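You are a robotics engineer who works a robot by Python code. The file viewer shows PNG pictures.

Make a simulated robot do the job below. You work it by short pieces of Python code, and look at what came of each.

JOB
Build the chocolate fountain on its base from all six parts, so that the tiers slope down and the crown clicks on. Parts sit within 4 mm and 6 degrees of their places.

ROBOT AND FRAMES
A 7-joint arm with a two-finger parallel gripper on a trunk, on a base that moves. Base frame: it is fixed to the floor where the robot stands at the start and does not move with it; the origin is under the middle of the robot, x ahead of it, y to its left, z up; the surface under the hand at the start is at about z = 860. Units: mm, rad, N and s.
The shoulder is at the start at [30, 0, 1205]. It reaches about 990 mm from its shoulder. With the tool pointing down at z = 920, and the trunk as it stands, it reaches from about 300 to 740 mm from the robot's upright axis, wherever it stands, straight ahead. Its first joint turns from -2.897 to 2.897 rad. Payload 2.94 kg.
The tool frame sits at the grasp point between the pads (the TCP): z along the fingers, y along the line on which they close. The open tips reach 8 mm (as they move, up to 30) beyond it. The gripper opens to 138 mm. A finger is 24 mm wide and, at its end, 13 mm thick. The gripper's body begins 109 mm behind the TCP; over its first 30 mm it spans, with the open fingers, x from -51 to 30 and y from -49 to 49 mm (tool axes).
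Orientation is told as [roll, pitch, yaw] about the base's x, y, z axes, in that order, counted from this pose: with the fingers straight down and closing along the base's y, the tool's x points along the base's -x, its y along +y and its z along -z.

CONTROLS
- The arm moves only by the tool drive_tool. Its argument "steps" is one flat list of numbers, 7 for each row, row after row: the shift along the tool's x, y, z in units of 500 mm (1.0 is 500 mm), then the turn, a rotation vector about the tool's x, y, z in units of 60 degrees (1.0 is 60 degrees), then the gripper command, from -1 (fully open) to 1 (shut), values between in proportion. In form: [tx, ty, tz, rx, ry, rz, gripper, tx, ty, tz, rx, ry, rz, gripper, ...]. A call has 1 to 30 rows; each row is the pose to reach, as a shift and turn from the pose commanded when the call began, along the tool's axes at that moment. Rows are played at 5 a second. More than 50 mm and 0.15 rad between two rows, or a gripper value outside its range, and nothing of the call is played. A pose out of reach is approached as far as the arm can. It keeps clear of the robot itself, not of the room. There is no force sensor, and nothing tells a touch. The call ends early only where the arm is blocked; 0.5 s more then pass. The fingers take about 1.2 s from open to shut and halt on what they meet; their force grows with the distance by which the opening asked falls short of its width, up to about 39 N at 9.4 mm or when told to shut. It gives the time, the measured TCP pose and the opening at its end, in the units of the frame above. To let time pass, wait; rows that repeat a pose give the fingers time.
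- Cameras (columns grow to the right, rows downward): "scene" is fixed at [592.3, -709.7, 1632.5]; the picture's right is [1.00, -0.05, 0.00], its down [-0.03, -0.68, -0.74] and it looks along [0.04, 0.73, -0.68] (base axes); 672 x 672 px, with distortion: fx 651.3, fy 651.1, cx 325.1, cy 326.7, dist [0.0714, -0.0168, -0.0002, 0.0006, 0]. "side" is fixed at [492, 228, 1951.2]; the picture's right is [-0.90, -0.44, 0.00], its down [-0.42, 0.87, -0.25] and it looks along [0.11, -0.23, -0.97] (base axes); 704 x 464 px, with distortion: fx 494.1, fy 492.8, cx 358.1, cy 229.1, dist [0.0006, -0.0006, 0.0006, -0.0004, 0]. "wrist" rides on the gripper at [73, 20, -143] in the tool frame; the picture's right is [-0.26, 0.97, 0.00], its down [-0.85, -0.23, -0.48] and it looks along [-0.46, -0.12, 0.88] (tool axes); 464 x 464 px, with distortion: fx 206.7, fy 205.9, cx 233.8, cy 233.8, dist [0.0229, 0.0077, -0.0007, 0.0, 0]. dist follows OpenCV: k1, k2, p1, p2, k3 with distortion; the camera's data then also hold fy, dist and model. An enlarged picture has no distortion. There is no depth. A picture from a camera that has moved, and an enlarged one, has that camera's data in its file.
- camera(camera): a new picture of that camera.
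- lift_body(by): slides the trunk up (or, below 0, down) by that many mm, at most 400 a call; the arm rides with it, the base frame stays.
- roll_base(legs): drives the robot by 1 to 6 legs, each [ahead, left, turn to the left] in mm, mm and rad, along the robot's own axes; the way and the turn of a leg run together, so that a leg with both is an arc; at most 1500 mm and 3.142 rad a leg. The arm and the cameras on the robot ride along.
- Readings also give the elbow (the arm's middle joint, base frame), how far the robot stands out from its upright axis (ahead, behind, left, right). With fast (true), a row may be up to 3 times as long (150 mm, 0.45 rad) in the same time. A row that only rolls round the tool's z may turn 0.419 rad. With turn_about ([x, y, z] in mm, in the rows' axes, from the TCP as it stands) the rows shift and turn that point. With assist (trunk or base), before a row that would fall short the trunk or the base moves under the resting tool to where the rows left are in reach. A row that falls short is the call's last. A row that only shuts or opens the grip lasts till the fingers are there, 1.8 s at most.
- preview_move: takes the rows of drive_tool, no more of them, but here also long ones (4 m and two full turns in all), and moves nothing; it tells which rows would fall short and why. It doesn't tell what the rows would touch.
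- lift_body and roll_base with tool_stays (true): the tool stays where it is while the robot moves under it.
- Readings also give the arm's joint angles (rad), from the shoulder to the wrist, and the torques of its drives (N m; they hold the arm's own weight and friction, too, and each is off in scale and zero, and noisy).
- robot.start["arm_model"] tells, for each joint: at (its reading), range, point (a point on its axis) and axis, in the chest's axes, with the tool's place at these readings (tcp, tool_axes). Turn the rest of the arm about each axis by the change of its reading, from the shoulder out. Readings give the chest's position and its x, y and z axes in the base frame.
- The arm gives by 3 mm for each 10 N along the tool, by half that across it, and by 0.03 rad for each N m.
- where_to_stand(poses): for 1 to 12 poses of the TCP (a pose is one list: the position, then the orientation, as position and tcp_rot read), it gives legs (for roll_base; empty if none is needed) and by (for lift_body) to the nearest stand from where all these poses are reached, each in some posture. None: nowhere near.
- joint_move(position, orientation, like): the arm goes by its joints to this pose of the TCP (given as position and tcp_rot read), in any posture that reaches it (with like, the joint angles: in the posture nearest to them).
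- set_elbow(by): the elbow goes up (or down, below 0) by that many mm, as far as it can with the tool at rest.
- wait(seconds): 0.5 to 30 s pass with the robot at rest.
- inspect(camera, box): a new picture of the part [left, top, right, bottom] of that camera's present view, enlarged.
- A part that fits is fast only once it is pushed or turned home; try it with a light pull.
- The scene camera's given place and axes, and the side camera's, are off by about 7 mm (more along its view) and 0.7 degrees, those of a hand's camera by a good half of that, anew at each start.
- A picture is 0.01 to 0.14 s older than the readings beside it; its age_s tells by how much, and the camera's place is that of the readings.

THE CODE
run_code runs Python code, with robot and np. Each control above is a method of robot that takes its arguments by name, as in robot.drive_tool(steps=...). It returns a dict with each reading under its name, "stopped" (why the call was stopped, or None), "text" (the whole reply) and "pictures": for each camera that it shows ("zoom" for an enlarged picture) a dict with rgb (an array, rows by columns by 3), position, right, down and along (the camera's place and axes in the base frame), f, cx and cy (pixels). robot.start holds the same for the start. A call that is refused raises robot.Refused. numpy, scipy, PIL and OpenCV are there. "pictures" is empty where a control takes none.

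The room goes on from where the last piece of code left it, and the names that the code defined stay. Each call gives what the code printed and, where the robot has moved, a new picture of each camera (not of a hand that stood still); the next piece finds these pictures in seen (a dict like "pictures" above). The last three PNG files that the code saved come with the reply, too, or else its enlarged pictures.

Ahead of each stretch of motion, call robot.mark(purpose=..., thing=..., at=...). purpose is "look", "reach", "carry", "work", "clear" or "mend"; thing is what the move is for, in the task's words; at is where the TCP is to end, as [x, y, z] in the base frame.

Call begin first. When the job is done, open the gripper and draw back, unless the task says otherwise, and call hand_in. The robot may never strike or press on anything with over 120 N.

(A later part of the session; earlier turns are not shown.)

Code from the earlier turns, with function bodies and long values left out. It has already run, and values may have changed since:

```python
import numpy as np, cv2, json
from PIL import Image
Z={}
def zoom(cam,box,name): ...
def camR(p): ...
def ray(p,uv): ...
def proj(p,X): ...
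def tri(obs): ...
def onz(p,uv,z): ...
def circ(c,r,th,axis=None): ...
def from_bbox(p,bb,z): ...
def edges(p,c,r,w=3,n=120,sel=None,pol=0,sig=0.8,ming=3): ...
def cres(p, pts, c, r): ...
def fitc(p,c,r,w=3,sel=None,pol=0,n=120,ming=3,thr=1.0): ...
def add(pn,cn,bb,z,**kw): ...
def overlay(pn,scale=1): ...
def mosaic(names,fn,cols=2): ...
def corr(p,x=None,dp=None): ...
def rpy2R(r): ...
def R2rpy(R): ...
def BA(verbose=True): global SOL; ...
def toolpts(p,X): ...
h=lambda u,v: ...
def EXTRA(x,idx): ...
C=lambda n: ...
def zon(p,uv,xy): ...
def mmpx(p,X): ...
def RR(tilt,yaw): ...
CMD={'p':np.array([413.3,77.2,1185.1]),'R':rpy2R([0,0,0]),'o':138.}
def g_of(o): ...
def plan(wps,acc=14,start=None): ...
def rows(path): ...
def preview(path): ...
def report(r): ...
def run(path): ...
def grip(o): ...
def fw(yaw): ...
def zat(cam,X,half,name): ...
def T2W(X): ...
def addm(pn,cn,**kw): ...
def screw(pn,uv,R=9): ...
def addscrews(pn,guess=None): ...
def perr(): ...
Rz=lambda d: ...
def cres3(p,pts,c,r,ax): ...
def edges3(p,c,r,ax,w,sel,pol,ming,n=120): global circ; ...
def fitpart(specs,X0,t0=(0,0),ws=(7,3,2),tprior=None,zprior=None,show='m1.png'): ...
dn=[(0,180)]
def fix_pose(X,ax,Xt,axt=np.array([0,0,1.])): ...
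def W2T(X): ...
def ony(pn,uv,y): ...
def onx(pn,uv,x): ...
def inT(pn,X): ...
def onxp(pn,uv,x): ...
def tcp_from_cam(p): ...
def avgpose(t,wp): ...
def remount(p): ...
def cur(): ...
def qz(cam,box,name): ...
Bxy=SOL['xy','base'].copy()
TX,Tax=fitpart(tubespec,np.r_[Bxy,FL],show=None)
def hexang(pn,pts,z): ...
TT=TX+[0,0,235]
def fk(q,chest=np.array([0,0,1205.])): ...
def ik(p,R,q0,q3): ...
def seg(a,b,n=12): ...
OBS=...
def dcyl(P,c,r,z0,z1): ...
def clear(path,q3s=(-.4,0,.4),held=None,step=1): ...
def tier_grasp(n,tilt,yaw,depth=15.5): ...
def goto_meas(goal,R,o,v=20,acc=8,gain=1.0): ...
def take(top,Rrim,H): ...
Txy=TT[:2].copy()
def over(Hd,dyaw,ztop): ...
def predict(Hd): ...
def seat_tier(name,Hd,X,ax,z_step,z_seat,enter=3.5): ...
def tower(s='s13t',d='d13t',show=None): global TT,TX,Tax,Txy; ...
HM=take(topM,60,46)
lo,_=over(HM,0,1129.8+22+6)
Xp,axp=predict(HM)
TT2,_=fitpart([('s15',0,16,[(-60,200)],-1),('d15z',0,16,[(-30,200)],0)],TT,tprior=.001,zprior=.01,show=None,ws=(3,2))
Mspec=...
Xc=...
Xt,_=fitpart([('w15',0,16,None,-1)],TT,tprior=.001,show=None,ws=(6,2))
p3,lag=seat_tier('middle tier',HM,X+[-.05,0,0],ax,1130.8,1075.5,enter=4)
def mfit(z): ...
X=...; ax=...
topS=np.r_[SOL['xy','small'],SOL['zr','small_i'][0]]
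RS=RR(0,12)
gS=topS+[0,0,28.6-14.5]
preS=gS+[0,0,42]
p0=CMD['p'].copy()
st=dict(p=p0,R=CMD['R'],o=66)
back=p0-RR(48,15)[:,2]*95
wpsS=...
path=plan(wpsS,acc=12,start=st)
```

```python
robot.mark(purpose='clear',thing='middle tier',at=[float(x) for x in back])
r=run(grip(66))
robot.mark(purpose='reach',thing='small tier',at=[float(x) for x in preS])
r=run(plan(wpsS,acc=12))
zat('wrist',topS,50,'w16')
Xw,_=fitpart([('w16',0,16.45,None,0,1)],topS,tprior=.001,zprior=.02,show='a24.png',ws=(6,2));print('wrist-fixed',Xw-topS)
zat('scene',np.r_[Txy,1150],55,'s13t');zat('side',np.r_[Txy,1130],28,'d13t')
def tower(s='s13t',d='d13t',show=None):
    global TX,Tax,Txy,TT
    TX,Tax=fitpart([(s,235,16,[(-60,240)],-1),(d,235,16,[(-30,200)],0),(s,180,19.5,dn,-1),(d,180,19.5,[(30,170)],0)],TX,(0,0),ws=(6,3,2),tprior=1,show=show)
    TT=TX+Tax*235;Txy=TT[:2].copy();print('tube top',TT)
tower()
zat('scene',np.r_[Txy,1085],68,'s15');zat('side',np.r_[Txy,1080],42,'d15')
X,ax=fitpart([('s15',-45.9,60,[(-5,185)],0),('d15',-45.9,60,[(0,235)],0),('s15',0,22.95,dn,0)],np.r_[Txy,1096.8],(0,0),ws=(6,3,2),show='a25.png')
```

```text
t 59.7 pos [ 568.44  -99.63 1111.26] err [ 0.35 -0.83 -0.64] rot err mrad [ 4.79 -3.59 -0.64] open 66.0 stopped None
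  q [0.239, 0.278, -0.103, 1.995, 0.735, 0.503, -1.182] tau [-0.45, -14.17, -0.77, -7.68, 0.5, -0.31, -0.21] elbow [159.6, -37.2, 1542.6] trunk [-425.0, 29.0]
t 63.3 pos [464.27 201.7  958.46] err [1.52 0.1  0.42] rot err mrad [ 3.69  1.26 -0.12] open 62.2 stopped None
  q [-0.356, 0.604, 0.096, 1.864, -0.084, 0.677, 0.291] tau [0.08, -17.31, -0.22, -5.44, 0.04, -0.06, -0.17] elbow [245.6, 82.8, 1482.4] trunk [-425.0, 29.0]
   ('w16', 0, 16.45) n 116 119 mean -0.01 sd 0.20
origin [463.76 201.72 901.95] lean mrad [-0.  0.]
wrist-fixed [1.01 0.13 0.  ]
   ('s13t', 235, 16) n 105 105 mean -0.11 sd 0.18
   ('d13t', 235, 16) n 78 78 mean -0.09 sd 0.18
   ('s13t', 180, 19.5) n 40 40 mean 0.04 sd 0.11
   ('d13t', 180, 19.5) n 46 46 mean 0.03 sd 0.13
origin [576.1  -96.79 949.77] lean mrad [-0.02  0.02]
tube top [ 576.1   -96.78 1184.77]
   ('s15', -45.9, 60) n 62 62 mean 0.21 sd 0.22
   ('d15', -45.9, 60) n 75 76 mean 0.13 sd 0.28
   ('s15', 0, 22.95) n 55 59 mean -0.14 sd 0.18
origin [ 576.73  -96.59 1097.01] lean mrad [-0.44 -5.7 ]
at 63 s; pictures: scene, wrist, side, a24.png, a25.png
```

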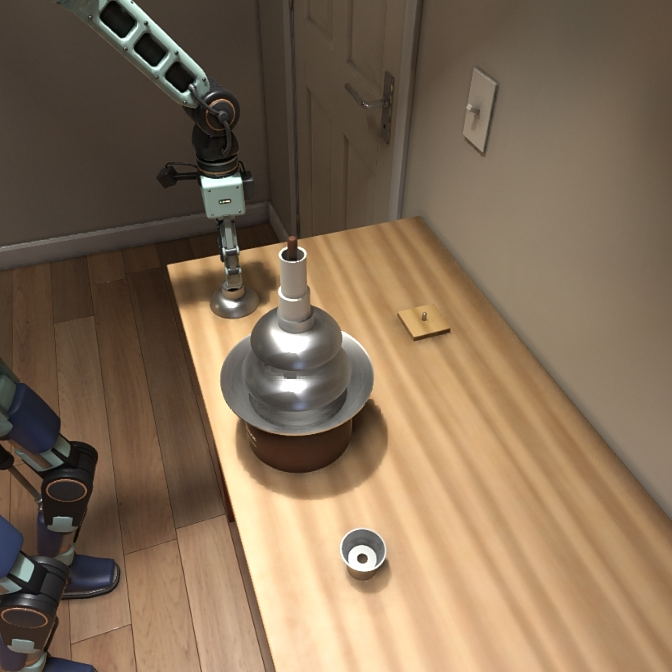

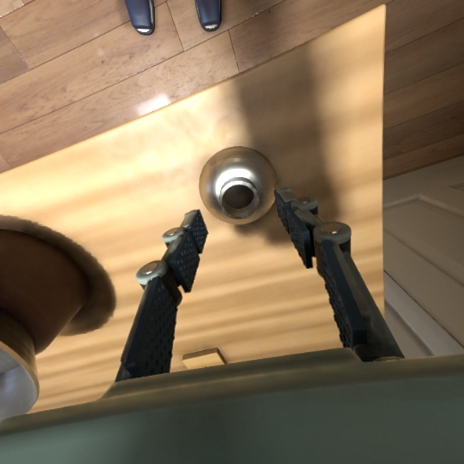

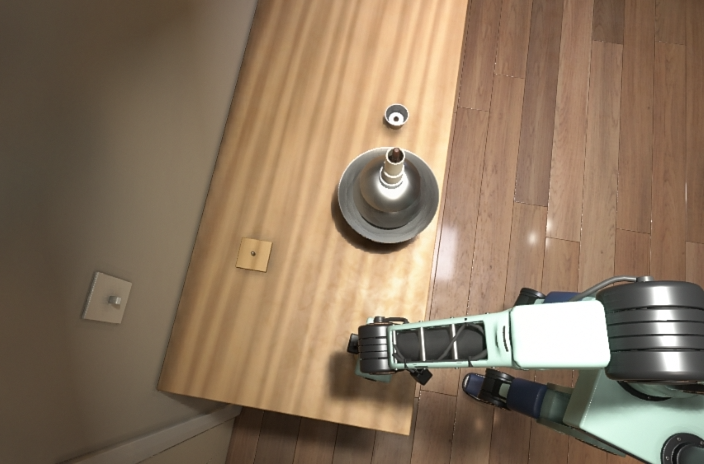

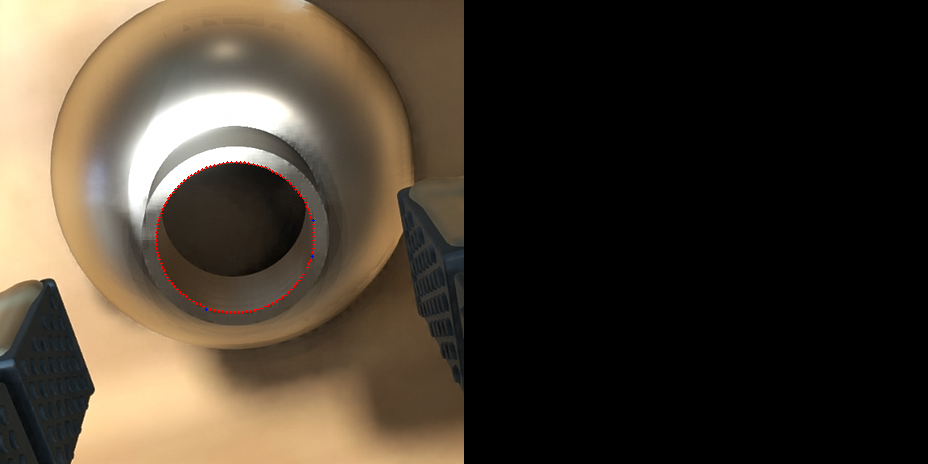

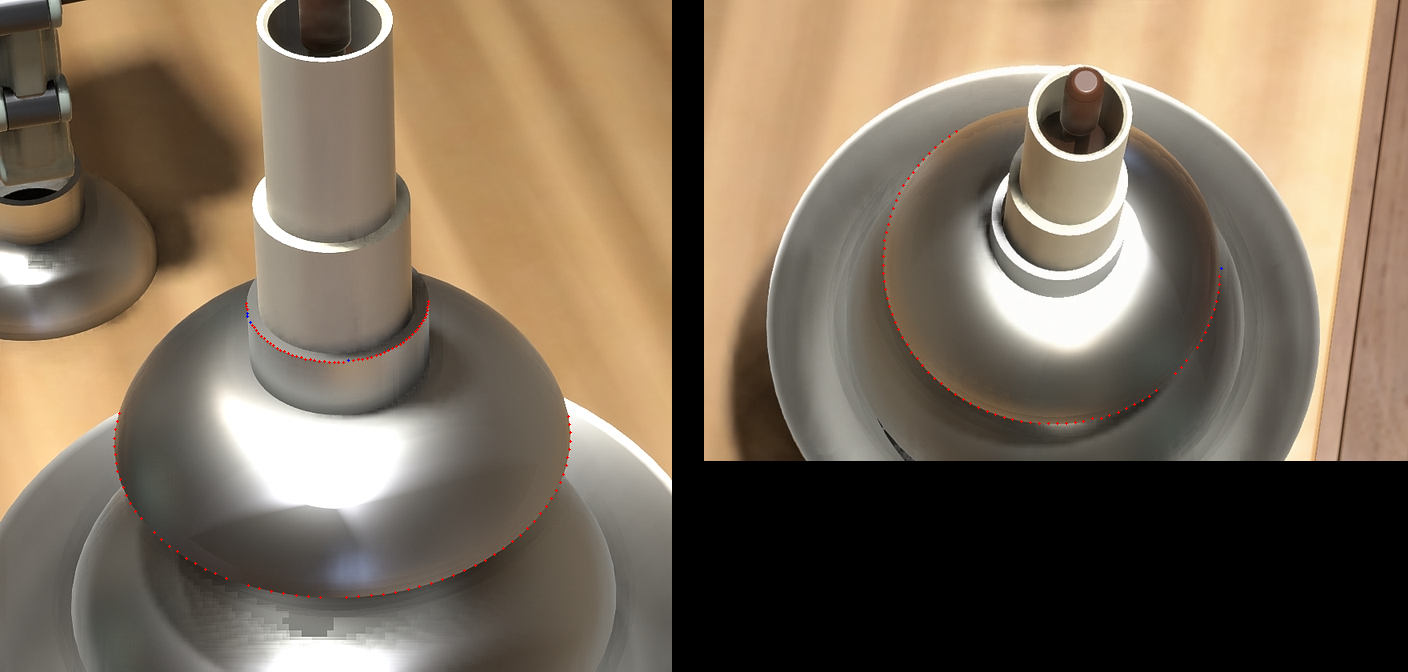

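```python
robot.mark(purpose='reach',thing='small tier',at=[float(x) for x in gS])
r=goto_meas(gS+[0,0,.4],RS,54,gain=.5)
print('miss',cur()[0]-gS)
if np.linalg.norm(cur()[0]-gS)<2.2: r=run(grip(0))
zat('wrist',topS,55,'w17')
Xw,_=fitpart([('w17',0,16.45,None,0,1)],topS,tprior=.001,zprior=.02,ws=(5,2),show='a26.png');print(Xw-topS)
HS=take(topS,45,42)
hi,Rh=over(HS,-12,1272);lo,_=over(HS,-12,1184.8+22+6)
p0=CMD['p'].copy()
wps=[dict(p=p0+[0,0,60],b=35,v=30),dict(p=[495,110,1180],R=Rz(-5)@CMD['R'],b=90),dict(p=hi+[-28,62,4],R=Rz(-10)@CMD['R'],b=40),dict(p=hi,R=Rh,b=20,v=26),dict(p=lo,v=15)]
path=plan(wps,acc=10)
clear([(a,b,39) for a,b,c in path],held=HS['rim'],q3s=(-.3,0,.3),step=1);r=preview(path)
```

```text
t 64.6 pos [463.2  202.08 916.75] err [1.2  0.54 0.51] rot err mrad [ 5.28  3.09 -0.43] open 53.6 stopped None
  q [-0.365, 0.689, 0.086, 1.866, -0.093, 0.59, 0.298] tau [-0.63, -18.01, -0.35, -5.17, 0.02, -0.05, -0.13] elbow [268.7, 92.8, 1460.1] trunk [-425.0, 29.0]
miss [0.44 0.49 0.7 ]
t 65.6 pos [463.34 202.15 916.92] err [1.34 0.6  0.68] rot err mrad [ 5.36  2.79 -0.38] open 38.7 stopped None
  q [-0.365, 0.689, 0.086, 1.866, -0.093, 0.59, 0.298] tau [-0.19, -17.48, 0.06, -5.02, 0.1, -0.04, -0.19] elbow [268.7, 92.8, 1460.1] trunk [-425.0, 29.0]
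   ('w17', 0, 16.45) n 111 120 mean -0.20 sd 0.25
origin [463.87 202.22 901.95] lean mrad [-0. -0.]
[1.11 0.62 0.  ]
[462. 202. 921.] miss 0 {'fore': (229, 'tower'), 'wrist': (194, 'bowl'), 'body': (167, 'bowl'), 'cam': (242, 'bowl'), 'fing': (173, 'bowl'), 'held': (169, 'bowl')} [-0.44  0.68 -0.    1.87 -0.    0.59  0.23]
[462. 202. 936.] miss 0 {'fore': (236, 'tower'), 'wrist': (202, 'bowl'), 'body': (172, 'bowl'), 'cam': (247, 'bowl'), 'fing': (174, 'bowl'), 'held': (169, 'bowl')} [-0.44  0.65  0.    1.87 -0.    0.63  0.23]
[462. 200. 961.] miss 0 {'fore': (244, 'tower'), 'wrist': (215, 'bowl'), 'body': (181, 'bowl'), 'cam': (256, 'bowl'), 'fing': (174, 'bowl'), 'held': (168, 'bowl')} [-0.43  0.59 -0.    1.87 -0.    0.68  0.23]
[465. 192. 995.] miss 0 {'fore': (244, 'tower'), 'wrist': (224, 'tower'), 'body': (192, 'bowl'), 'cam': (267, 'bowl'), 'fing': (167, 'bowl'), 'held': (159, 'bowl')} [-0.42  0.53  0.    1.86 -0.    0.76  0.22]
[ 471.  176. 1033.] miss 0 {'fore': (240, 'tower'), 'wrist': (224, 'tower'), 'body': (196, 'tower'), 'cam': (274, 'tower'), 'fing': (152, 'bowl'), 'held': (142, 'bowl')} [-0.38  0.46  0.    1.84 -0.    0.84  0.2 ]
[ 477.  159. 1071.] miss 0 {'fore': (239, 'tower'), 'wrist': (215, 'tower'), 'body': (199, 'tower'), 'cam': (277, 'tower'), 'fing': (146, 'bowl'), 'held': (127, 'bowl')} [-0.34  0.4   0.    1.8  -0.    0.94  0.17]
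[ 484.  142. 1109.] miss 0 {'fore': (242, 'tower'), 'wrist': (211, 'tower'), 'body': (188, 'tower'), 'cam': (268, 'tower'), 'fing': (150, 'bowl'), 'held': (125, 'bowl')} [-0.3   0.35 -0.    1.75 -0.    1.03  0.15]
[ 491.  122. 1145.] miss 0 {'fore': (248, 'tower'), 'wrist': (207, 'tower'), 'body': (177, 'tower'), 'cam': (261, 'tower'), 'fing': (150, 'tower'), 'held': (132, 'tower')} [-0.26  0.32  0.    1.69 -0.    1.13  0.12]
[ 500.   97. 1179.] miss 0 {'fore': (255, 'tower'), 'wrist': (204, 'tower'), 'body': (167, 'tower'), 'cam': (253, 'tower'), 'fing': (144, 'tower'), 'held': (120, 'tower')} [-0.21  0.3   0.    1.62 -0.    1.22  0.09]
[ 510.   70. 1208.] miss 0 {'fore': (261, 'tower'), 'wrist': (203, 'tower'), 'body': (160, 'tower'), 'cam': (245, 'tower'), 'fing': (126, 'tower'), 'held': (116, 'tower')} [-0.14  0.3  -0.    1.54 -0.    1.31  0.05]
[ 522.   39. 1235.] miss 0 {'fore': (268, 'tower'), 'wrist': (203, 'tower'), 'body': (159, 'tower'), 'cam': (237, 'tower'), 'fing': (97, 'tower'), 'held': (85, 'tower')} [-0.08  0.31 -0.    1.44 -0.    1.39  0.  ]
[ 533.    7. 1259.] miss 0 {'fore': (278, 'tower'), 'wrist': (209, 'tower'), 'body': (165, 'tower'), 'cam': (234, 'tower'), 'fing': (75, 'tower'), 'held': (54, 'tower')} [-0.01  0.34 -0.    1.34 -0.    1.47 -0.05]
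[ 546.  -25. 1281.] miss 0 {'fore': (290, 'tower'), 'wrist': (218, 'tower'), 'body': (178, 'tower'), 'cam': (234, 'tower'), 'fing': (59, 'tower'), 'held': (31, 'tower')} [ 0.05  0.38 -0.    1.21 -0.    1.55 -0.09]
[ 558.  -54. 1289.] miss 0 {'fore': (293, 'tower'), 'wrist': (219, 'tower'), 'body': (185, 'tower'), 'cam': (229, 'tower'), 'fing': (51, 'tower'), 'held': (24, 'tower')} [ 0.1   0.43 -0.    1.12 -0.    1.6  -0.13]
[ 569.  -78. 1288.] miss 0 {'fore': (290, 'tower'), 'wrist': (216, 'tower'), 'body': (185, 'tower'), 'cam': (220, 'tower'), 'fing': (49, 'tower'), 'held': (30, 'tower')} [ 0.14  0.48  0.    1.04 -0.    1.62 -0.15]
[ 576.  -95. 1277.] miss 0 {'fore': (279, 'tower'), 'wrist': (204, 'tower'), 'body': (173, 'tower'), 'cam': (206, 'tower'), 'fing': (42, 'tower'), 'held': (39, 'tower')} [ 0.17  0.51 -0.    1.03 -0.    1.61 -0.17]
[ 577.  -96. 1262.] miss 0 {'fore': (264, 'tower'), 'wrist': (189, 'tower'), 'body': (157, 'tower'), 'cam': (191, 'tower'), 'fing': (29, 'tower'), 'held': (35, 'tower')} [ 0.17  0.51  0.    1.07 -0.    1.56 -0.17]
[ 577.  -96. 1247.] miss 0 {'fore': (249, 'tower'), 'wrist': (174, 'tower'), 'body': (142, 'tower'), 'cam': (177, 'tower'), 'fing': (18, 'tower'), 'held': (29, 'tower')} [ 0.17  0.5   0.    1.12 -0.    1.52 -0.17]
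[ 577.  -96. 1233.] miss 0 {'fore': (235, 'tower'), 'wrist': (160, 'tower'), 'body': (128, 'tower'), 'cam': (164, 'tower'), 'fing': (13, 'tower'), 'held': (29, 'tower')} [ 0.17  0.5   0.    1.16 -0.    1.48 -0.17]
[ 577.  -96. 1228.] miss 0 {'fore': (230, 'tower'), 'wrist': (155, 'tower'), 'body': (123, 'tower'), 'cam': (159, 'tower'), 'fing': (12, 'tower'), 'held': (29, 'tower')} [ 0.17  0.5  -0.    1.18 -0.    1.46 -0.17]
every row is in reach
at 66 s; pictures: scene, wrist, side, a26.png
```

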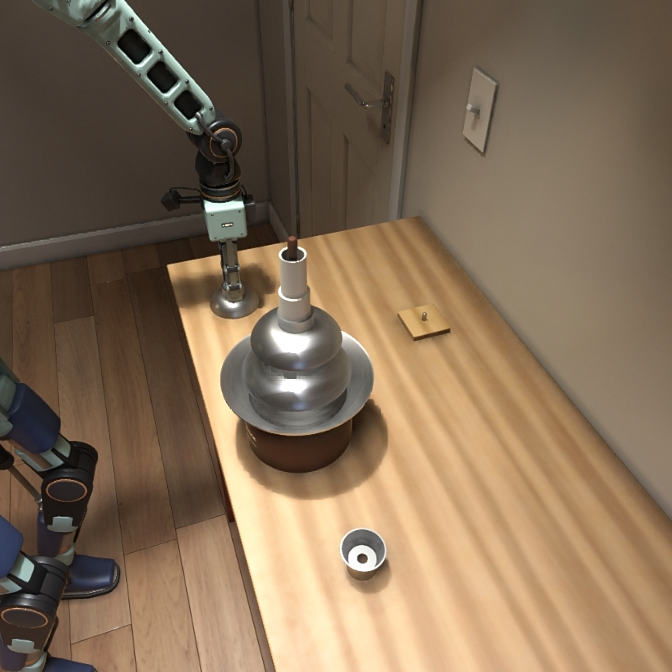

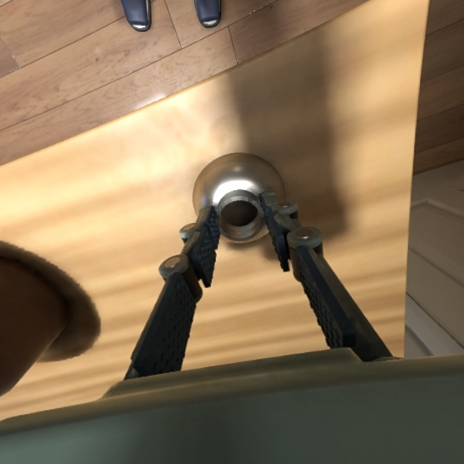

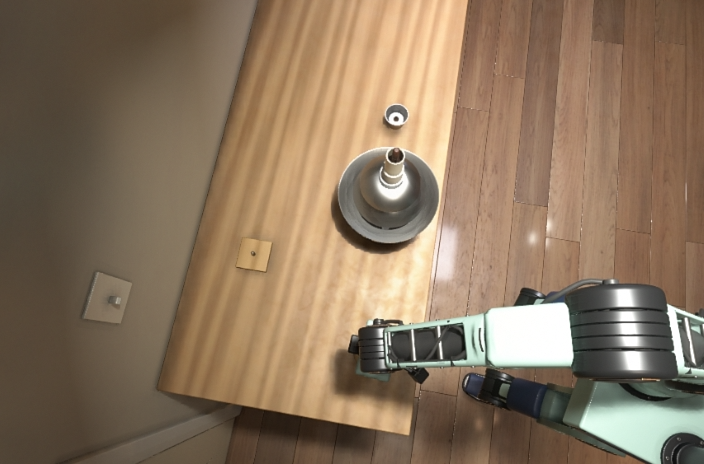

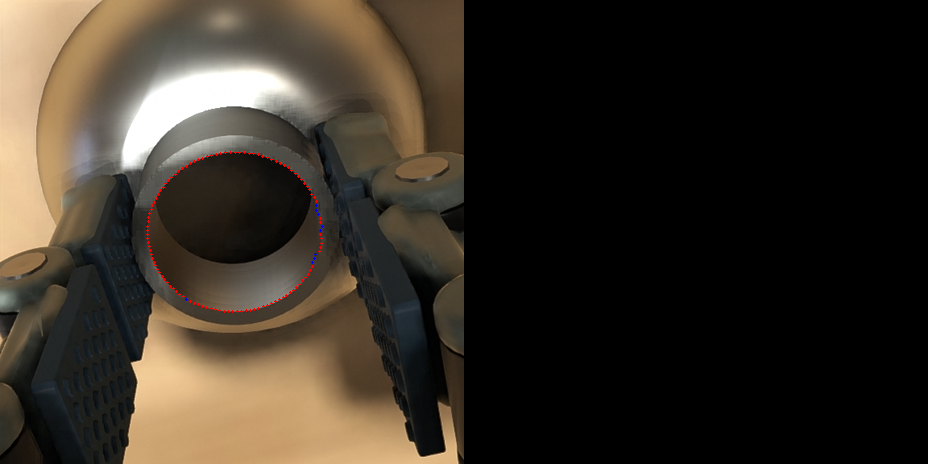

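```python
robot.mark(purpose='carry',thing='small tier',at=[float(x) for x in lo])
r=run(path)
zat('scene',np.r_[Txy,1185],62,'s18');zat('side',np.r_[Txy,1180],38,'d18');zat('wrist',np.r_[Txy,1205],50,'w18')
Xp,axp=predict(HS);print('pred',Xp,axp[:2]*1e3)
Sspec=[('s18',-41.9,45,[(-5,185)],0),('d18',-41.9,45,[(20,235)],0),('s18',0,19.45,[(-40,30),(150,220)],0),('d18',0,16.45,[(150,230),(-40,20)],0)]
X,ax=fitpart(Sspec,Xp,axp[:2]*1e3,ws=(6,3,2),tprior=.3,show='a27.png')
print('fixed: collar - tube',X-TT)
Image.fromarray(cv2.resize(Z['w18']['rgb'],None,fx=2,fy=2,interpolation=cv2.INTER_CUBIC)).save('a28.png')
```

```text
t 70.1 pos [ 577.21  -95.76 1227.94] err [0.42 0.6  0.17] rot err mrad [4.95 0.73 5.23] open 38.7 stopped None
  q [0.138, 0.506, -0.059, 1.171, 0.031, 1.466, -0.199] tau [-0.75, -18.72, -1.09, -8.48, 0.0, 0.13, -0.08] elbow [233.5, -27.6, 1503.7] trunk [-425.0, 29.0]
pred [ 576.54  -96.2  1212.97] [-0.91  0.87]
   ('s18', -41.9, 45) n 64 64 mean 0.08 sd 0.24
   ('d18', -41.9, 45) n 66 71 mean 0.16 sd 0.27
   ('s18', 0, 19.45) n 58 62 mean -0.42 sd 0.25
   ('d18', 0, 16.45) n 21 35 mean 0.15 sd 0.29
origin [ 577.02  -95.75 1212.77] lean mrad [-0.82  0.85]
fixed: collar - tube [ 0.92  1.03 28.  ]
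at 70 s; pictures: scene, wrist, side, a27.png, a28.png
```

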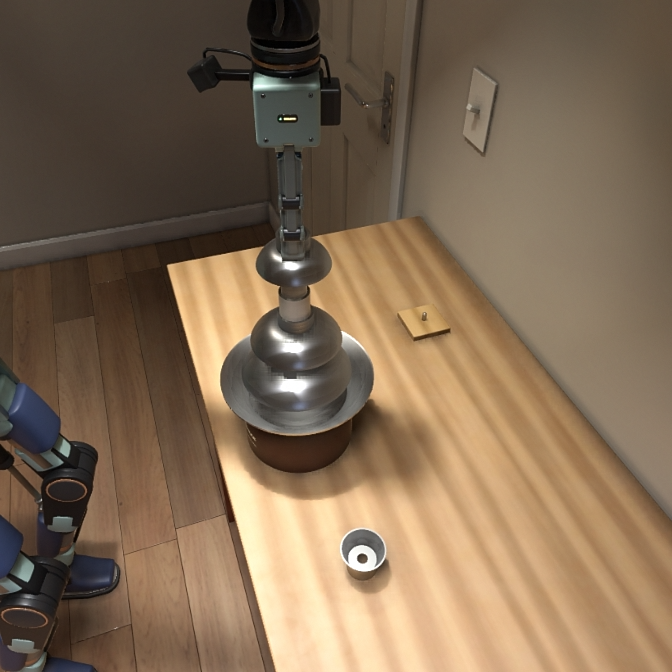

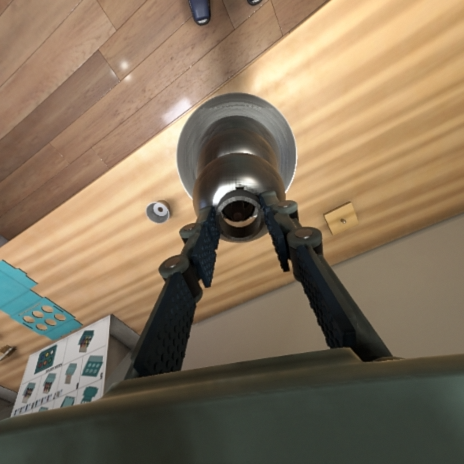

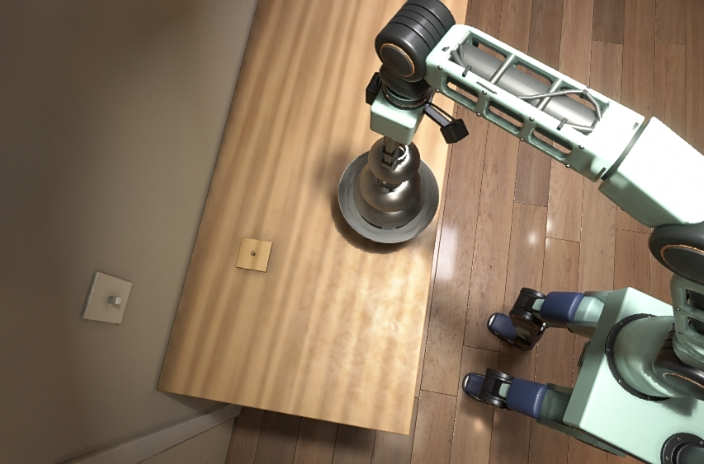

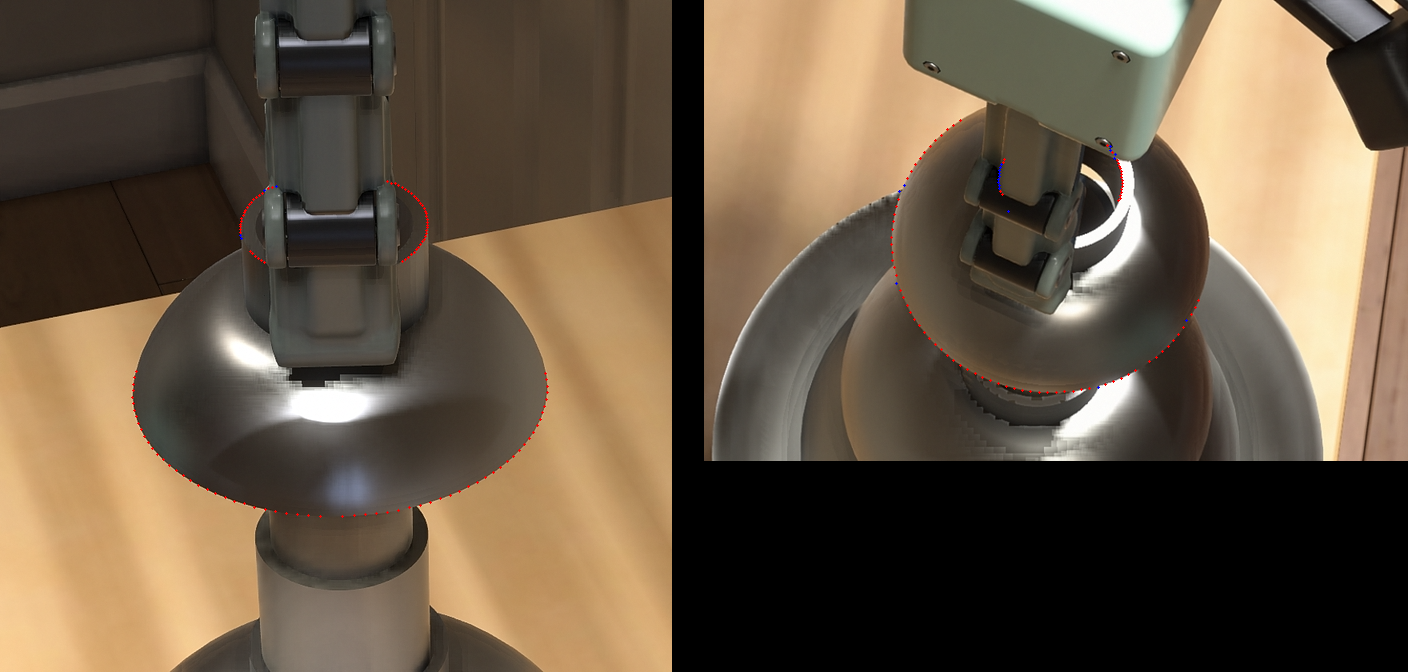

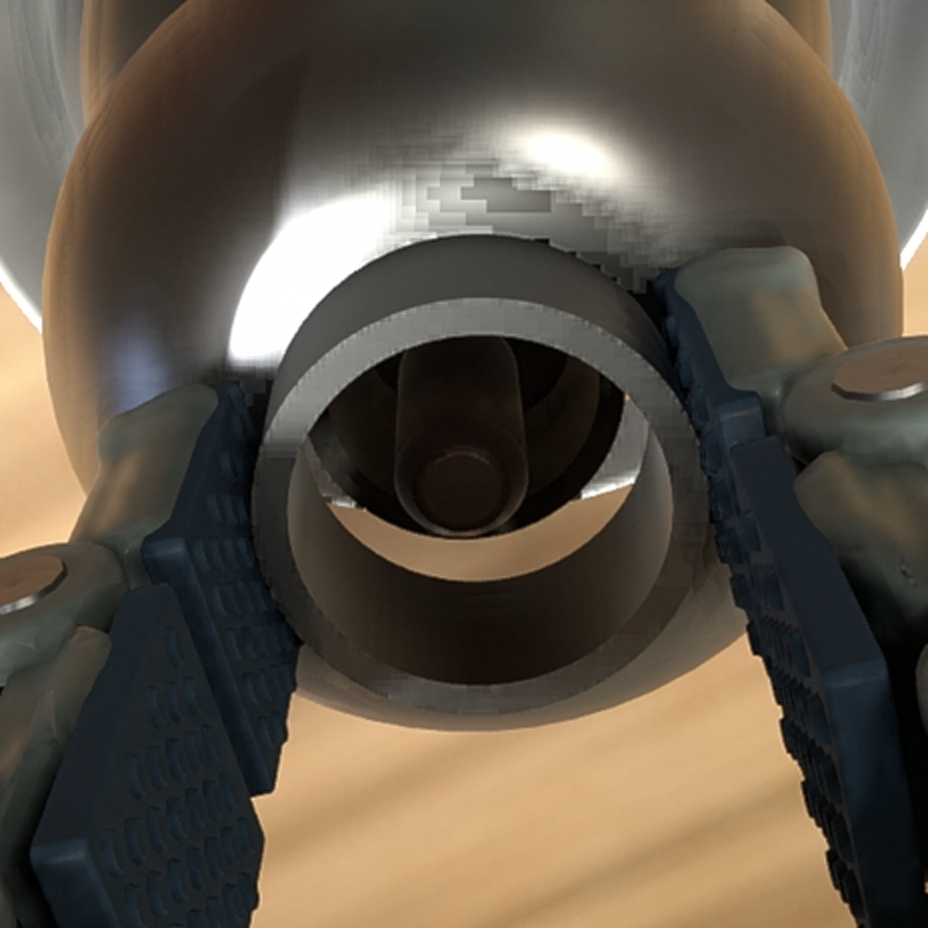

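```python
Xc,_=fitpart([('w18',0,16.45,None,0,1)],X,tprior=.001,zprior=.001,show=None,ws=(5,2))
Xt,_=fitpart([('w18',0,16,[(50,130)],1,1)],TT,tprior=.001,zprior=.001,show=None,ws=(5,2))
print('wrist collar-tube',Xc-Xt,'collar-cap',Xc-onz(C('w18'),[h(461,490)],1207.4)[0])
p3,lag=seat_tier('small tier',HS,X,ax,1185.8,1130.5,enter=4)
def sfit(z):
    zat('scene',np.r_[Txy,z-25],62,'s18');zat('side',np.r_[Txy,z-30],38,'d18')
    return fitpart(Sspec[:3],np.r_[Txy,z],(0,0),ws=(8,3,2),tprior=.3,show='a29.png')
X,ax=sfit(1203)
if X[2]<1204.3:
    r=run(plan([dict(p=p3,v=14)],acc=6))
    X,ax=sfit(1151.8)
```

```text
('w18', 0, 16.45) n 108 120 mean -0.49 sd 0.27
origin [ 577.9   -95.79 1212.77] lean mrad [-0.  0.]
   ('w18', 0, 16) n 25 25 mean -0.00 sd 0.17
origin [ 576.9   -96.67 1184.77] lean mrad [-0.  0.]
wrist collar-tube [ 1.    0.89 28.  ] collar-cap [0.62 1.38 5.37]
t 71.2 pos [ 576.99  -98.63 1219.1 ] err [ 1.12 -1.23  1.3 ] rot err mrad [2.21 0.35 5.17] open 38.7 stopped None
  q [0.141, 0.504, -0.059, 1.199, 0.031, 1.44, -0.202] tau [-0.71, -18.16, -1.04, -8.05, 0.0, -0.07, -0.12] elbow [230.1, -30.0, 1501.6] trunk [-425.0, 29.0]
lag [ 0.69 -1.83  1.13]
   ('s18', -41.9, 45) n 63 63 mean 0.10 sd 0.23
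   ('d18', -41.9, 45) n 70 72 mean 0.05 sd 0.31
   ('s18', 0, 19.45) n 57 64 mean -0.44 sd 0.23
origin [ 575.93  -97.37 1204.52] lean mrad [ 0.02 -0.03]
at 71 s; pictures: scene, wrist, side, a29.png
```

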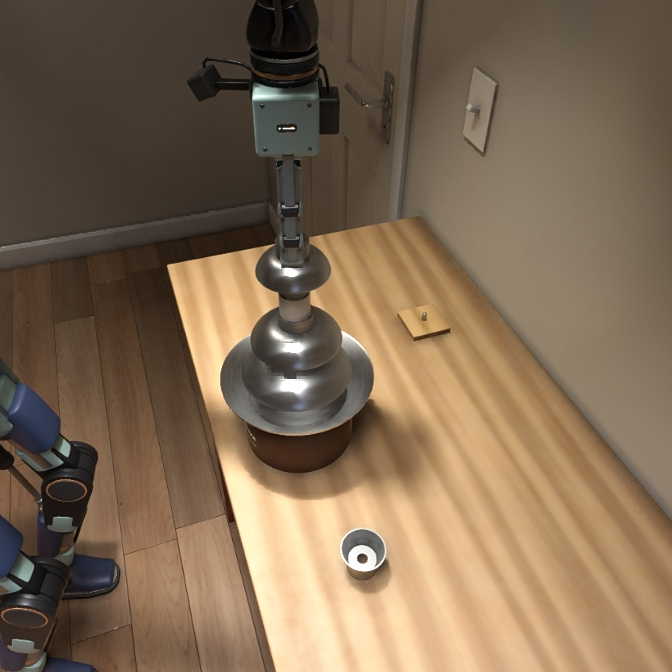

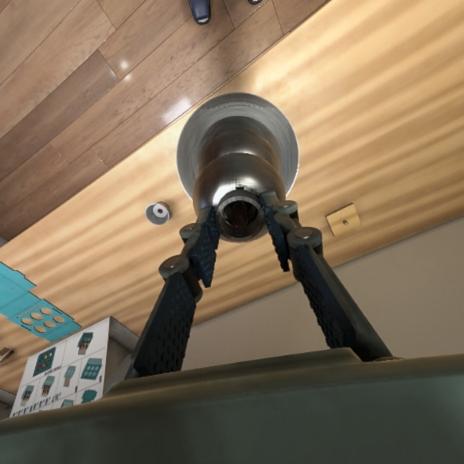

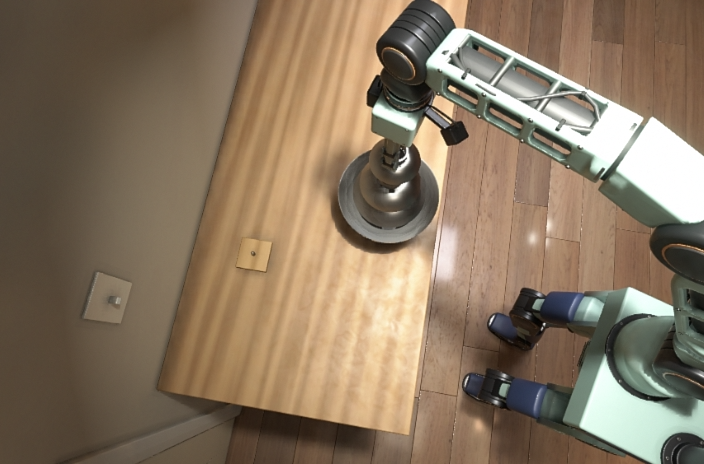

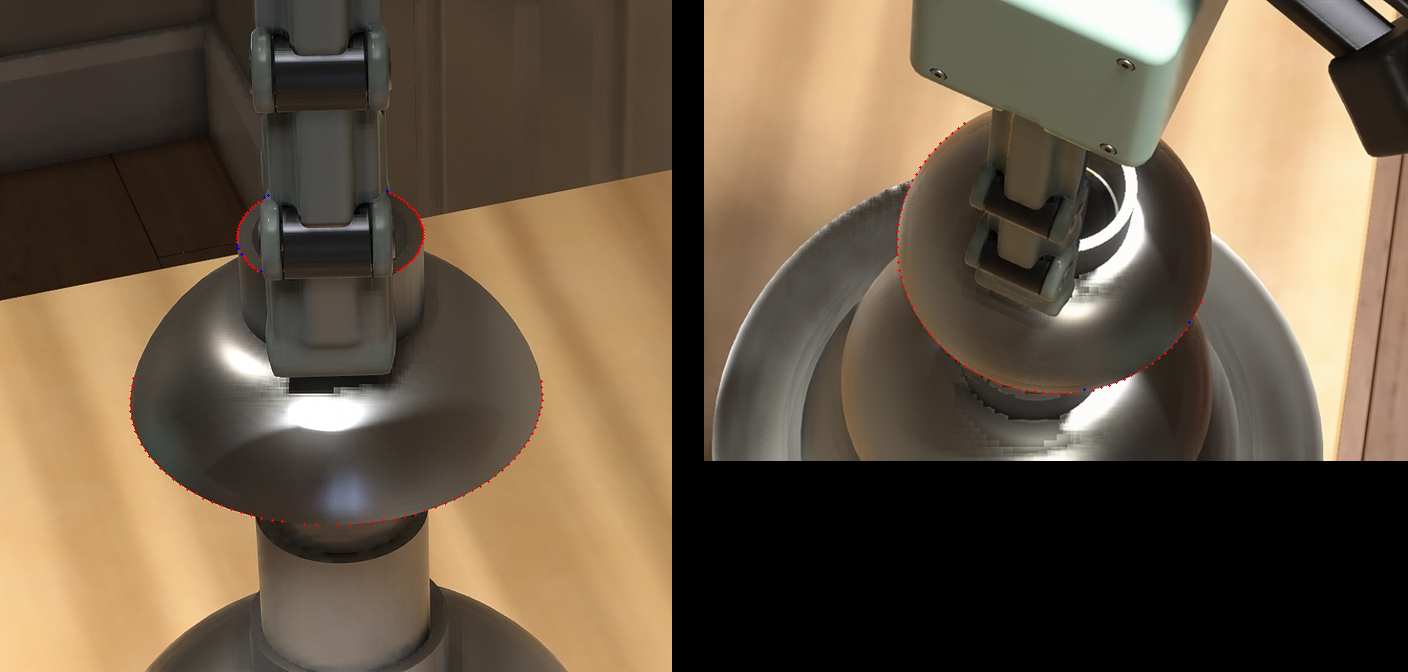

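```python
p3=CMD['p']+[0.1,0.4,1151.8-X[2]+0.3]
robot.mark(purpose='carry',thing='small tier',at=[float(x) for x in p3])
r=run(plan([dict(p=CMD['p']+[.1,.4,-6],v=5,b=1),dict(p=p3,v=13)],acc=5))
X,ax=sfit(1151.8)
```

```text
t 72.9 pos [ 576.12  -98.32 1166.35] err [ 0.14 -1.32  0.97] rot err mrad [4.09 0.13 4.97] open 38.7 stopped None
  q [0.14, 0.522, -0.058, 1.321, 0.033, 1.3, -0.204] tau [-0.4, -18.38, -0.73, -7.99, 0.06, -0.06, -0.16] elbow [238.9, -26.9, 1503.1] trunk [-425.0, 29.0]
   ('s18', -41.9, 45) n 64 64 mean 0.14 sd 0.23
   ('d18', -41.9, 45) n 68 69 mean 0.02 sd 0.26
   ('s18', 0, 19.45) n 53 57 mean -0.37 sd 0.26
origin [ 575.88  -97.32 1151.8 ] lean mrad [ 0.01 -0.02]
at 73 s; pictures: scene, wrist, side, a29.png
```

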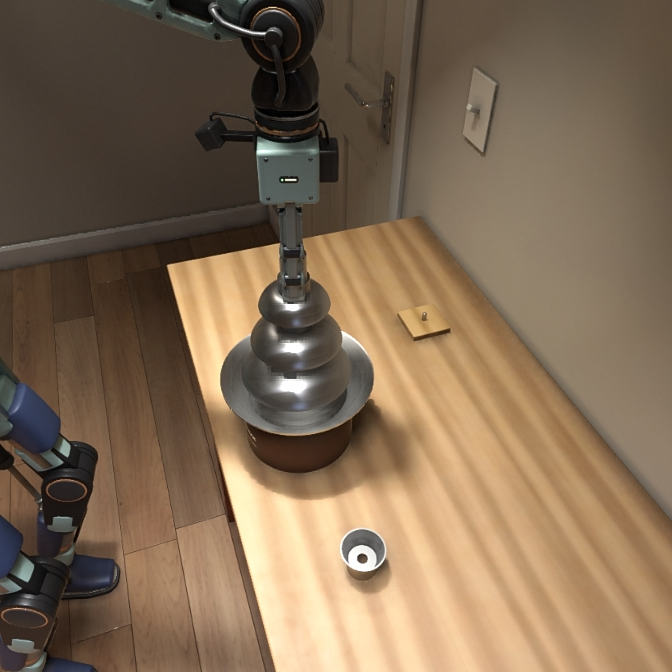

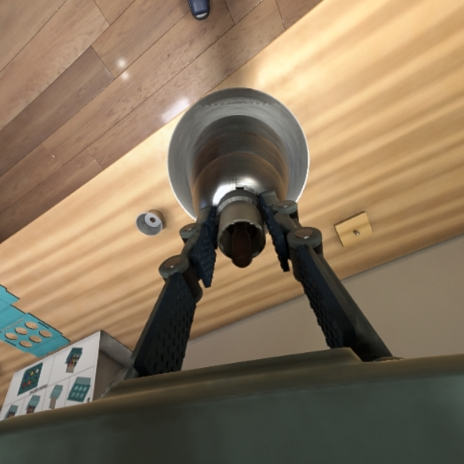

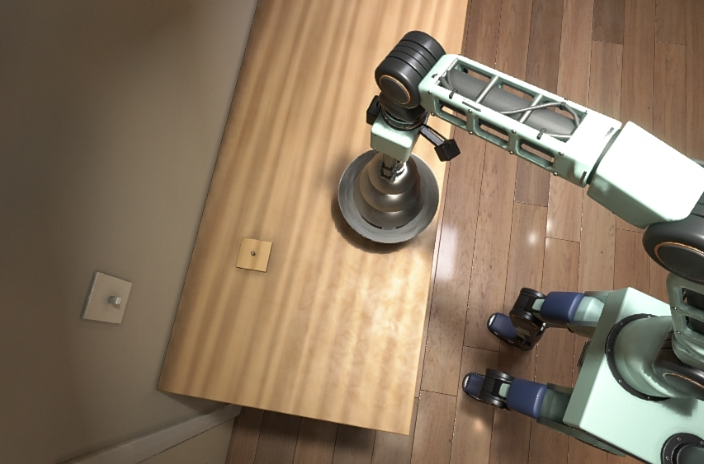

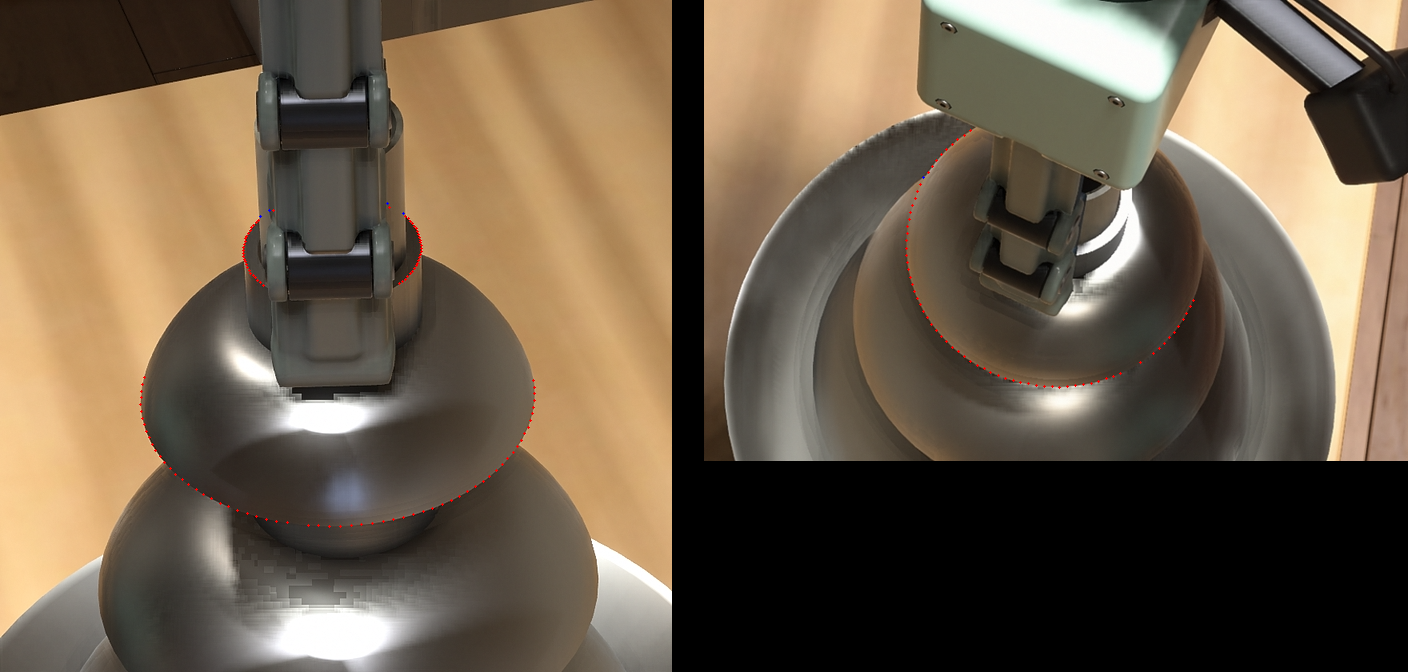

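```python
OBS['tower']+=[(Bxy,19.5,1130,1152),(Bxy,32,1110,1129),(Bxy,45,1110,1120)]
OBS.pop('crown',None)
topC=np.r_[SOL['xy','crown'],SOL['zr','crown_o'][0]]
RC=RR(0,-10);gC=topC+[0,0,12];preC=gC+[0,0,42]
p0=CMD['p'].copy();st=dict(p=p0,R=CMD['R'],o=60)
out=p0+[72,0,42]
wpsC=[dict(p=out,b=24,v=28),dict(p=[652,-255,1165],R=RR(0,-6),o=72,b=70),dict(p=preC+[0,0,60],R=RC,o=82,b=40),dict(p=preC,v=22)]
path=plan(wpsC,acc=12,start=st)
clear(path+[(gC,RC,72)],q3s=(-.3,0,.3));r=preview(path+[(gC,RC,72)])
```

```text
[ 581.  -97. 1168.] miss 0 {'fore': (170, 'tower'), 'wrist': (95, 'tower'), 'body': (64, 'tower'), 'cam': (104, 'tower'), 'fing': (9, 'tower')} [ 0.17  0.53  0.    1.3  -0.    1.31 -0.17]
[ 596.  -97. 1177.] miss 0 {'fore': (180, 'tower'), 'wrist': (105, 'tower'), 'body': (72, 'tower'), 'cam': (105, 'tower'), 'fing': (12, 'tower')} [ 0.17  0.58 -0.    1.2  -0.    1.36 -0.17]
[ 620.  -97. 1191.] miss 0 {'fore': (196, 'tower'), 'wrist': (122, 'tower'), 'body': (87, 'tower'), 'cam': (111, 'tower'), 'fing': (28, 'tower')} [ 0.16  0.65  0.    1.03 -0.    1.45 -0.16]
[ 644. -105. 1203.] miss 0 {'fore': (205, 'tower'), 'wrist': (140, 'tower'), 'body': (106, 'tower'), 'cam': (120, 'tower'), 'fing': (45, 'tower')} [ 0.17  0.76  0.    0.81 -0.    1.57 -0.16]
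[ 649. -143. 1195.] miss 0 {'fore': (195, 'tower'), 'wrist': (139, 'tower'), 'body': (101, 'tower'), 'cam': (112, 'tower'), 'fing': (43, 'tower')} [ 0.23  0.82 -0.    0.73 -0.    1.59 -0.2 ]
[ 650. -183. 1184.] miss 0 {'fore': (186, 'tower'), 'wrist': (143, 'tower'), 'body': (101, 'tower'), 'cam': (111, 'tower'), 'fing': (48, 'tower')} [ 0.29  0.87  0.    0.66 -0.    1.61 -0.23]
[ 651. -222. 1169.] miss 0 {'fore': (176, 'tower'), 'wrist': (151, 'tower'), 'body': (111, 'tower'), 'cam': (117, 'tower'), 'fing': (61, 'tower')} [ 0.34  0.94 -0.    0.57 -0.    1.63 -0.26]
[ 652. -254. 1144.] miss 0 {'fore': (163, 'tower'), 'wrist': (155, 'tower'), 'body': (122, 'tower'), 'cam': (122, 'tower'), 'fing': (80, 'tower')} [ 0.39  1.01 -0.    0.52 -0.    1.61 -0.28]
[ 651. -276. 1109.] miss 0 {'fore': (148, 'tower'), 'wrist': (154, 'tower'), 'body': (128, 'tower'), 'cam': (123, 'tower'), 'fing': (87, 'tower')} [ 0.42  1.05  0.    0.54 -0.    1.55 -0.29]
[ 651. -291. 1070.] miss 0 {'fore': (132, 'tower'), 'wrist': (151, 'tower'), 'body': (124, 'tower'), 'cam': (122, 'tower'), 'fing': (77, 'bowl')} [ 0.44  1.08  0.    0.59 -0.    1.47 -0.29]
[ 651. -305. 1032.] miss 0 {'fore': (118, 'tower'), 'wrist': (148, 'tower'), 'body': (122, 'tower'), 'cam': (116, 'tower'), 'fing': (66, 'bowl')} [ 0.46  1.13 -0.    0.6  -0.    1.41 -0.29]
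[ 651. -311. 1001.] miss 0 {'fore': (107, 'tower'), 'wrist': (140, 'tower'), 'body': (122, 'tower'), 'cam': (111, 'tower'), 'fing': (68, 'bowl')} [ 0.46  1.17  0.    0.61 -0.    1.36 -0.29]
[ 651. -312.  977.] miss 0 {'fore': (99, 'tower'), 'wrist': (134, 'tower'), 'body': (115, 'tower'), 'cam': (108, 'tower'), 'fing': (68, 'bowl')} [ 0.47  1.2   0.    0.63 -0.    1.31 -0.29]
[ 651. -312.  960.] miss 0 {'fore': (92, 'tower'), 'wrist': (130, 'tower'), 'body': (107, 'bowl'), 'cam': (103, 'tower'), 'fing': (67, 'bowl')} [ 0.47  1.21  0.    0.64 -0.    1.28 -0.29]
[ 651. -312.  954.] miss 0 {'fore': (90, 'tower'), 'wrist': (129, 'tower'), 'body': (102, 'bowl'), 'cam': (101, 'tower'), 'fing': (67, 'bowl')} [ 0.47  1.22 -0.    0.65 -0.    1.27 -0.29]
[ 651. -312.  912.] miss 0 {'fore': (77, 'tower'), 'wrist': (114, 'bowl'), 'body': (77, 'bowl'), 'cam': (81, 'bowl'), 'fing': (69, 'bowl')} [ 0.47  1.28 -0.    0.65 -0.    1.21 -0.29]
every row is in reach
at 73 s; pictures: scene, wrist, side
```

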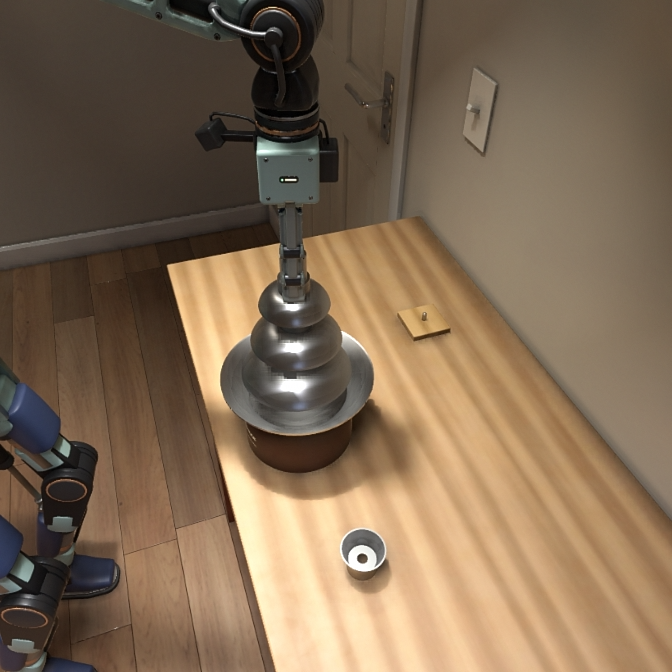

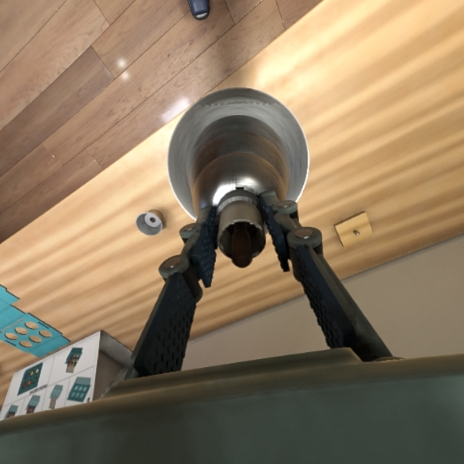

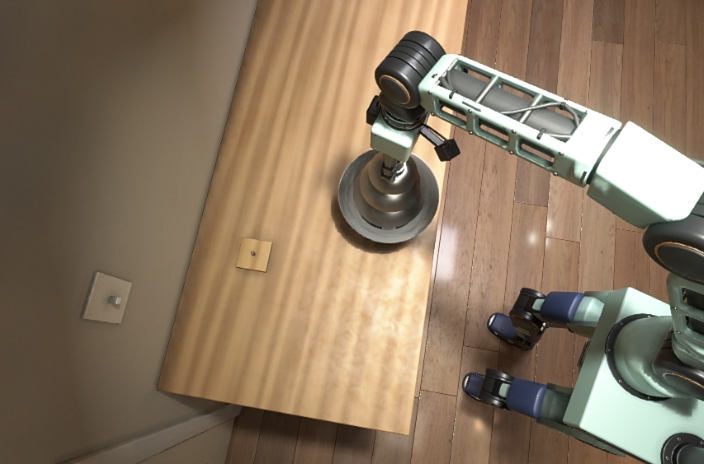

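```python
robot.mark(purpose='clear',thing='small tier',at=[float(x) for x in out])
r=run(grip(60))
robot.mark(purpose='reach',thing='crown',at=[float(x) for x in preC])
r=run(plan(wpsC,acc=12))
zat('wrist',topC-[0,0,10],42,'w19')
Xw,_=fitpart([('w19',0,28,None,0,1),('w19',0,25.95,None,0,1)],topC,tprior=.001,zprior=.02,show=None,ws=(5,2));print('wrist-fixed',Xw-topC)
zat('scene',np.r_[Txy,1170],50,'s20');zat('side',np.r_[Txy,1170],25,'d20');zat('side',np.r_[Txy,1130],38,'d18');zat('scene',np.r_[Txy,1128],62,'s18')
TT,_=fitpart([('s20',0,16,[(-60,240)],-1),('d20',0,16,[(-30,200)],0)],TT,tprior=.001,show=None,ws=(4,2));Txy=TT[:2].copy()
X,ax=fitpart([('s18',-41.9,45,[(-5,185)],0),('d18',-41.9,45,[(20,235)],0),('s18',0,19.4,dn,0)],np.r_[Txy,1151.8],ws=(6,3,2),show=None)
mosaic(['w19','s20','d20'],'a30.png')
```

```text
t 73.7 pos [ 576.84  -97.57 1166.45] err [ 0.86 -0.57  1.07] rot err mrad [ 3.75  1.41 -2.51] open 59.6 stopped None
  q [0.14, 0.522, -0.059, 1.321, 0.033, 1.3, -0.195] tau [-0.41, -17.76, -0.86, -8.07, 0.02, 0.06, -0.12] elbow [238.9, -26.9, 1503.1] trunk [-425.0, 29.0]
t 77.3 pos [ 651.38 -311.3   952.93] err [ 0.74  0.82 -0.91] rot err mrad [ 3.8  -1.03 -2.44] open 81.6 stopped None
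  q [0.443, 1.227, -0.075, 0.639, 0.077, 1.279, -0.316] tau [-0.62, -25.29, -1.09, -7.48, -0.01, -0.03, -0.17] elbow [346.1, -154.2, 1295.2] trunk [-425.0, 29.0]
   ('w19', 0, 28) n 120 120 mean 0.07 sd 0.15
   ('w19', 0, 25.95) n 119 120 mean -0.06 sd 0.16
origin [ 651.83 -311.58  899.84] lean mrad [ 0. -0.]
wrist-fixed [ 1.19  0.54 -0.  ]
   ('s20', 0, 16) n 105 105 mean -0.08 sd 0.21
   ('d20', 0, 16) n 78 78 mean -0.11 sd 0.28
origin [ 576.08  -96.78 1184.78] lean mrad [-0. -0.]
   ('s18', -41.9, 45) n 12 23 mean -0.23 sd 0.55
   ('d18', -41.9, 45) n 66 70 mean -0.11 sd 0.36
   ('s18', 0, 19.4) n 16 29 mean -0.10 sd 0.27
origin [ 576.91  -97.26 1150.97] lean mrad [23.52 12.56]
at 77 s; pictures: scene, wrist, side, a30.png
```

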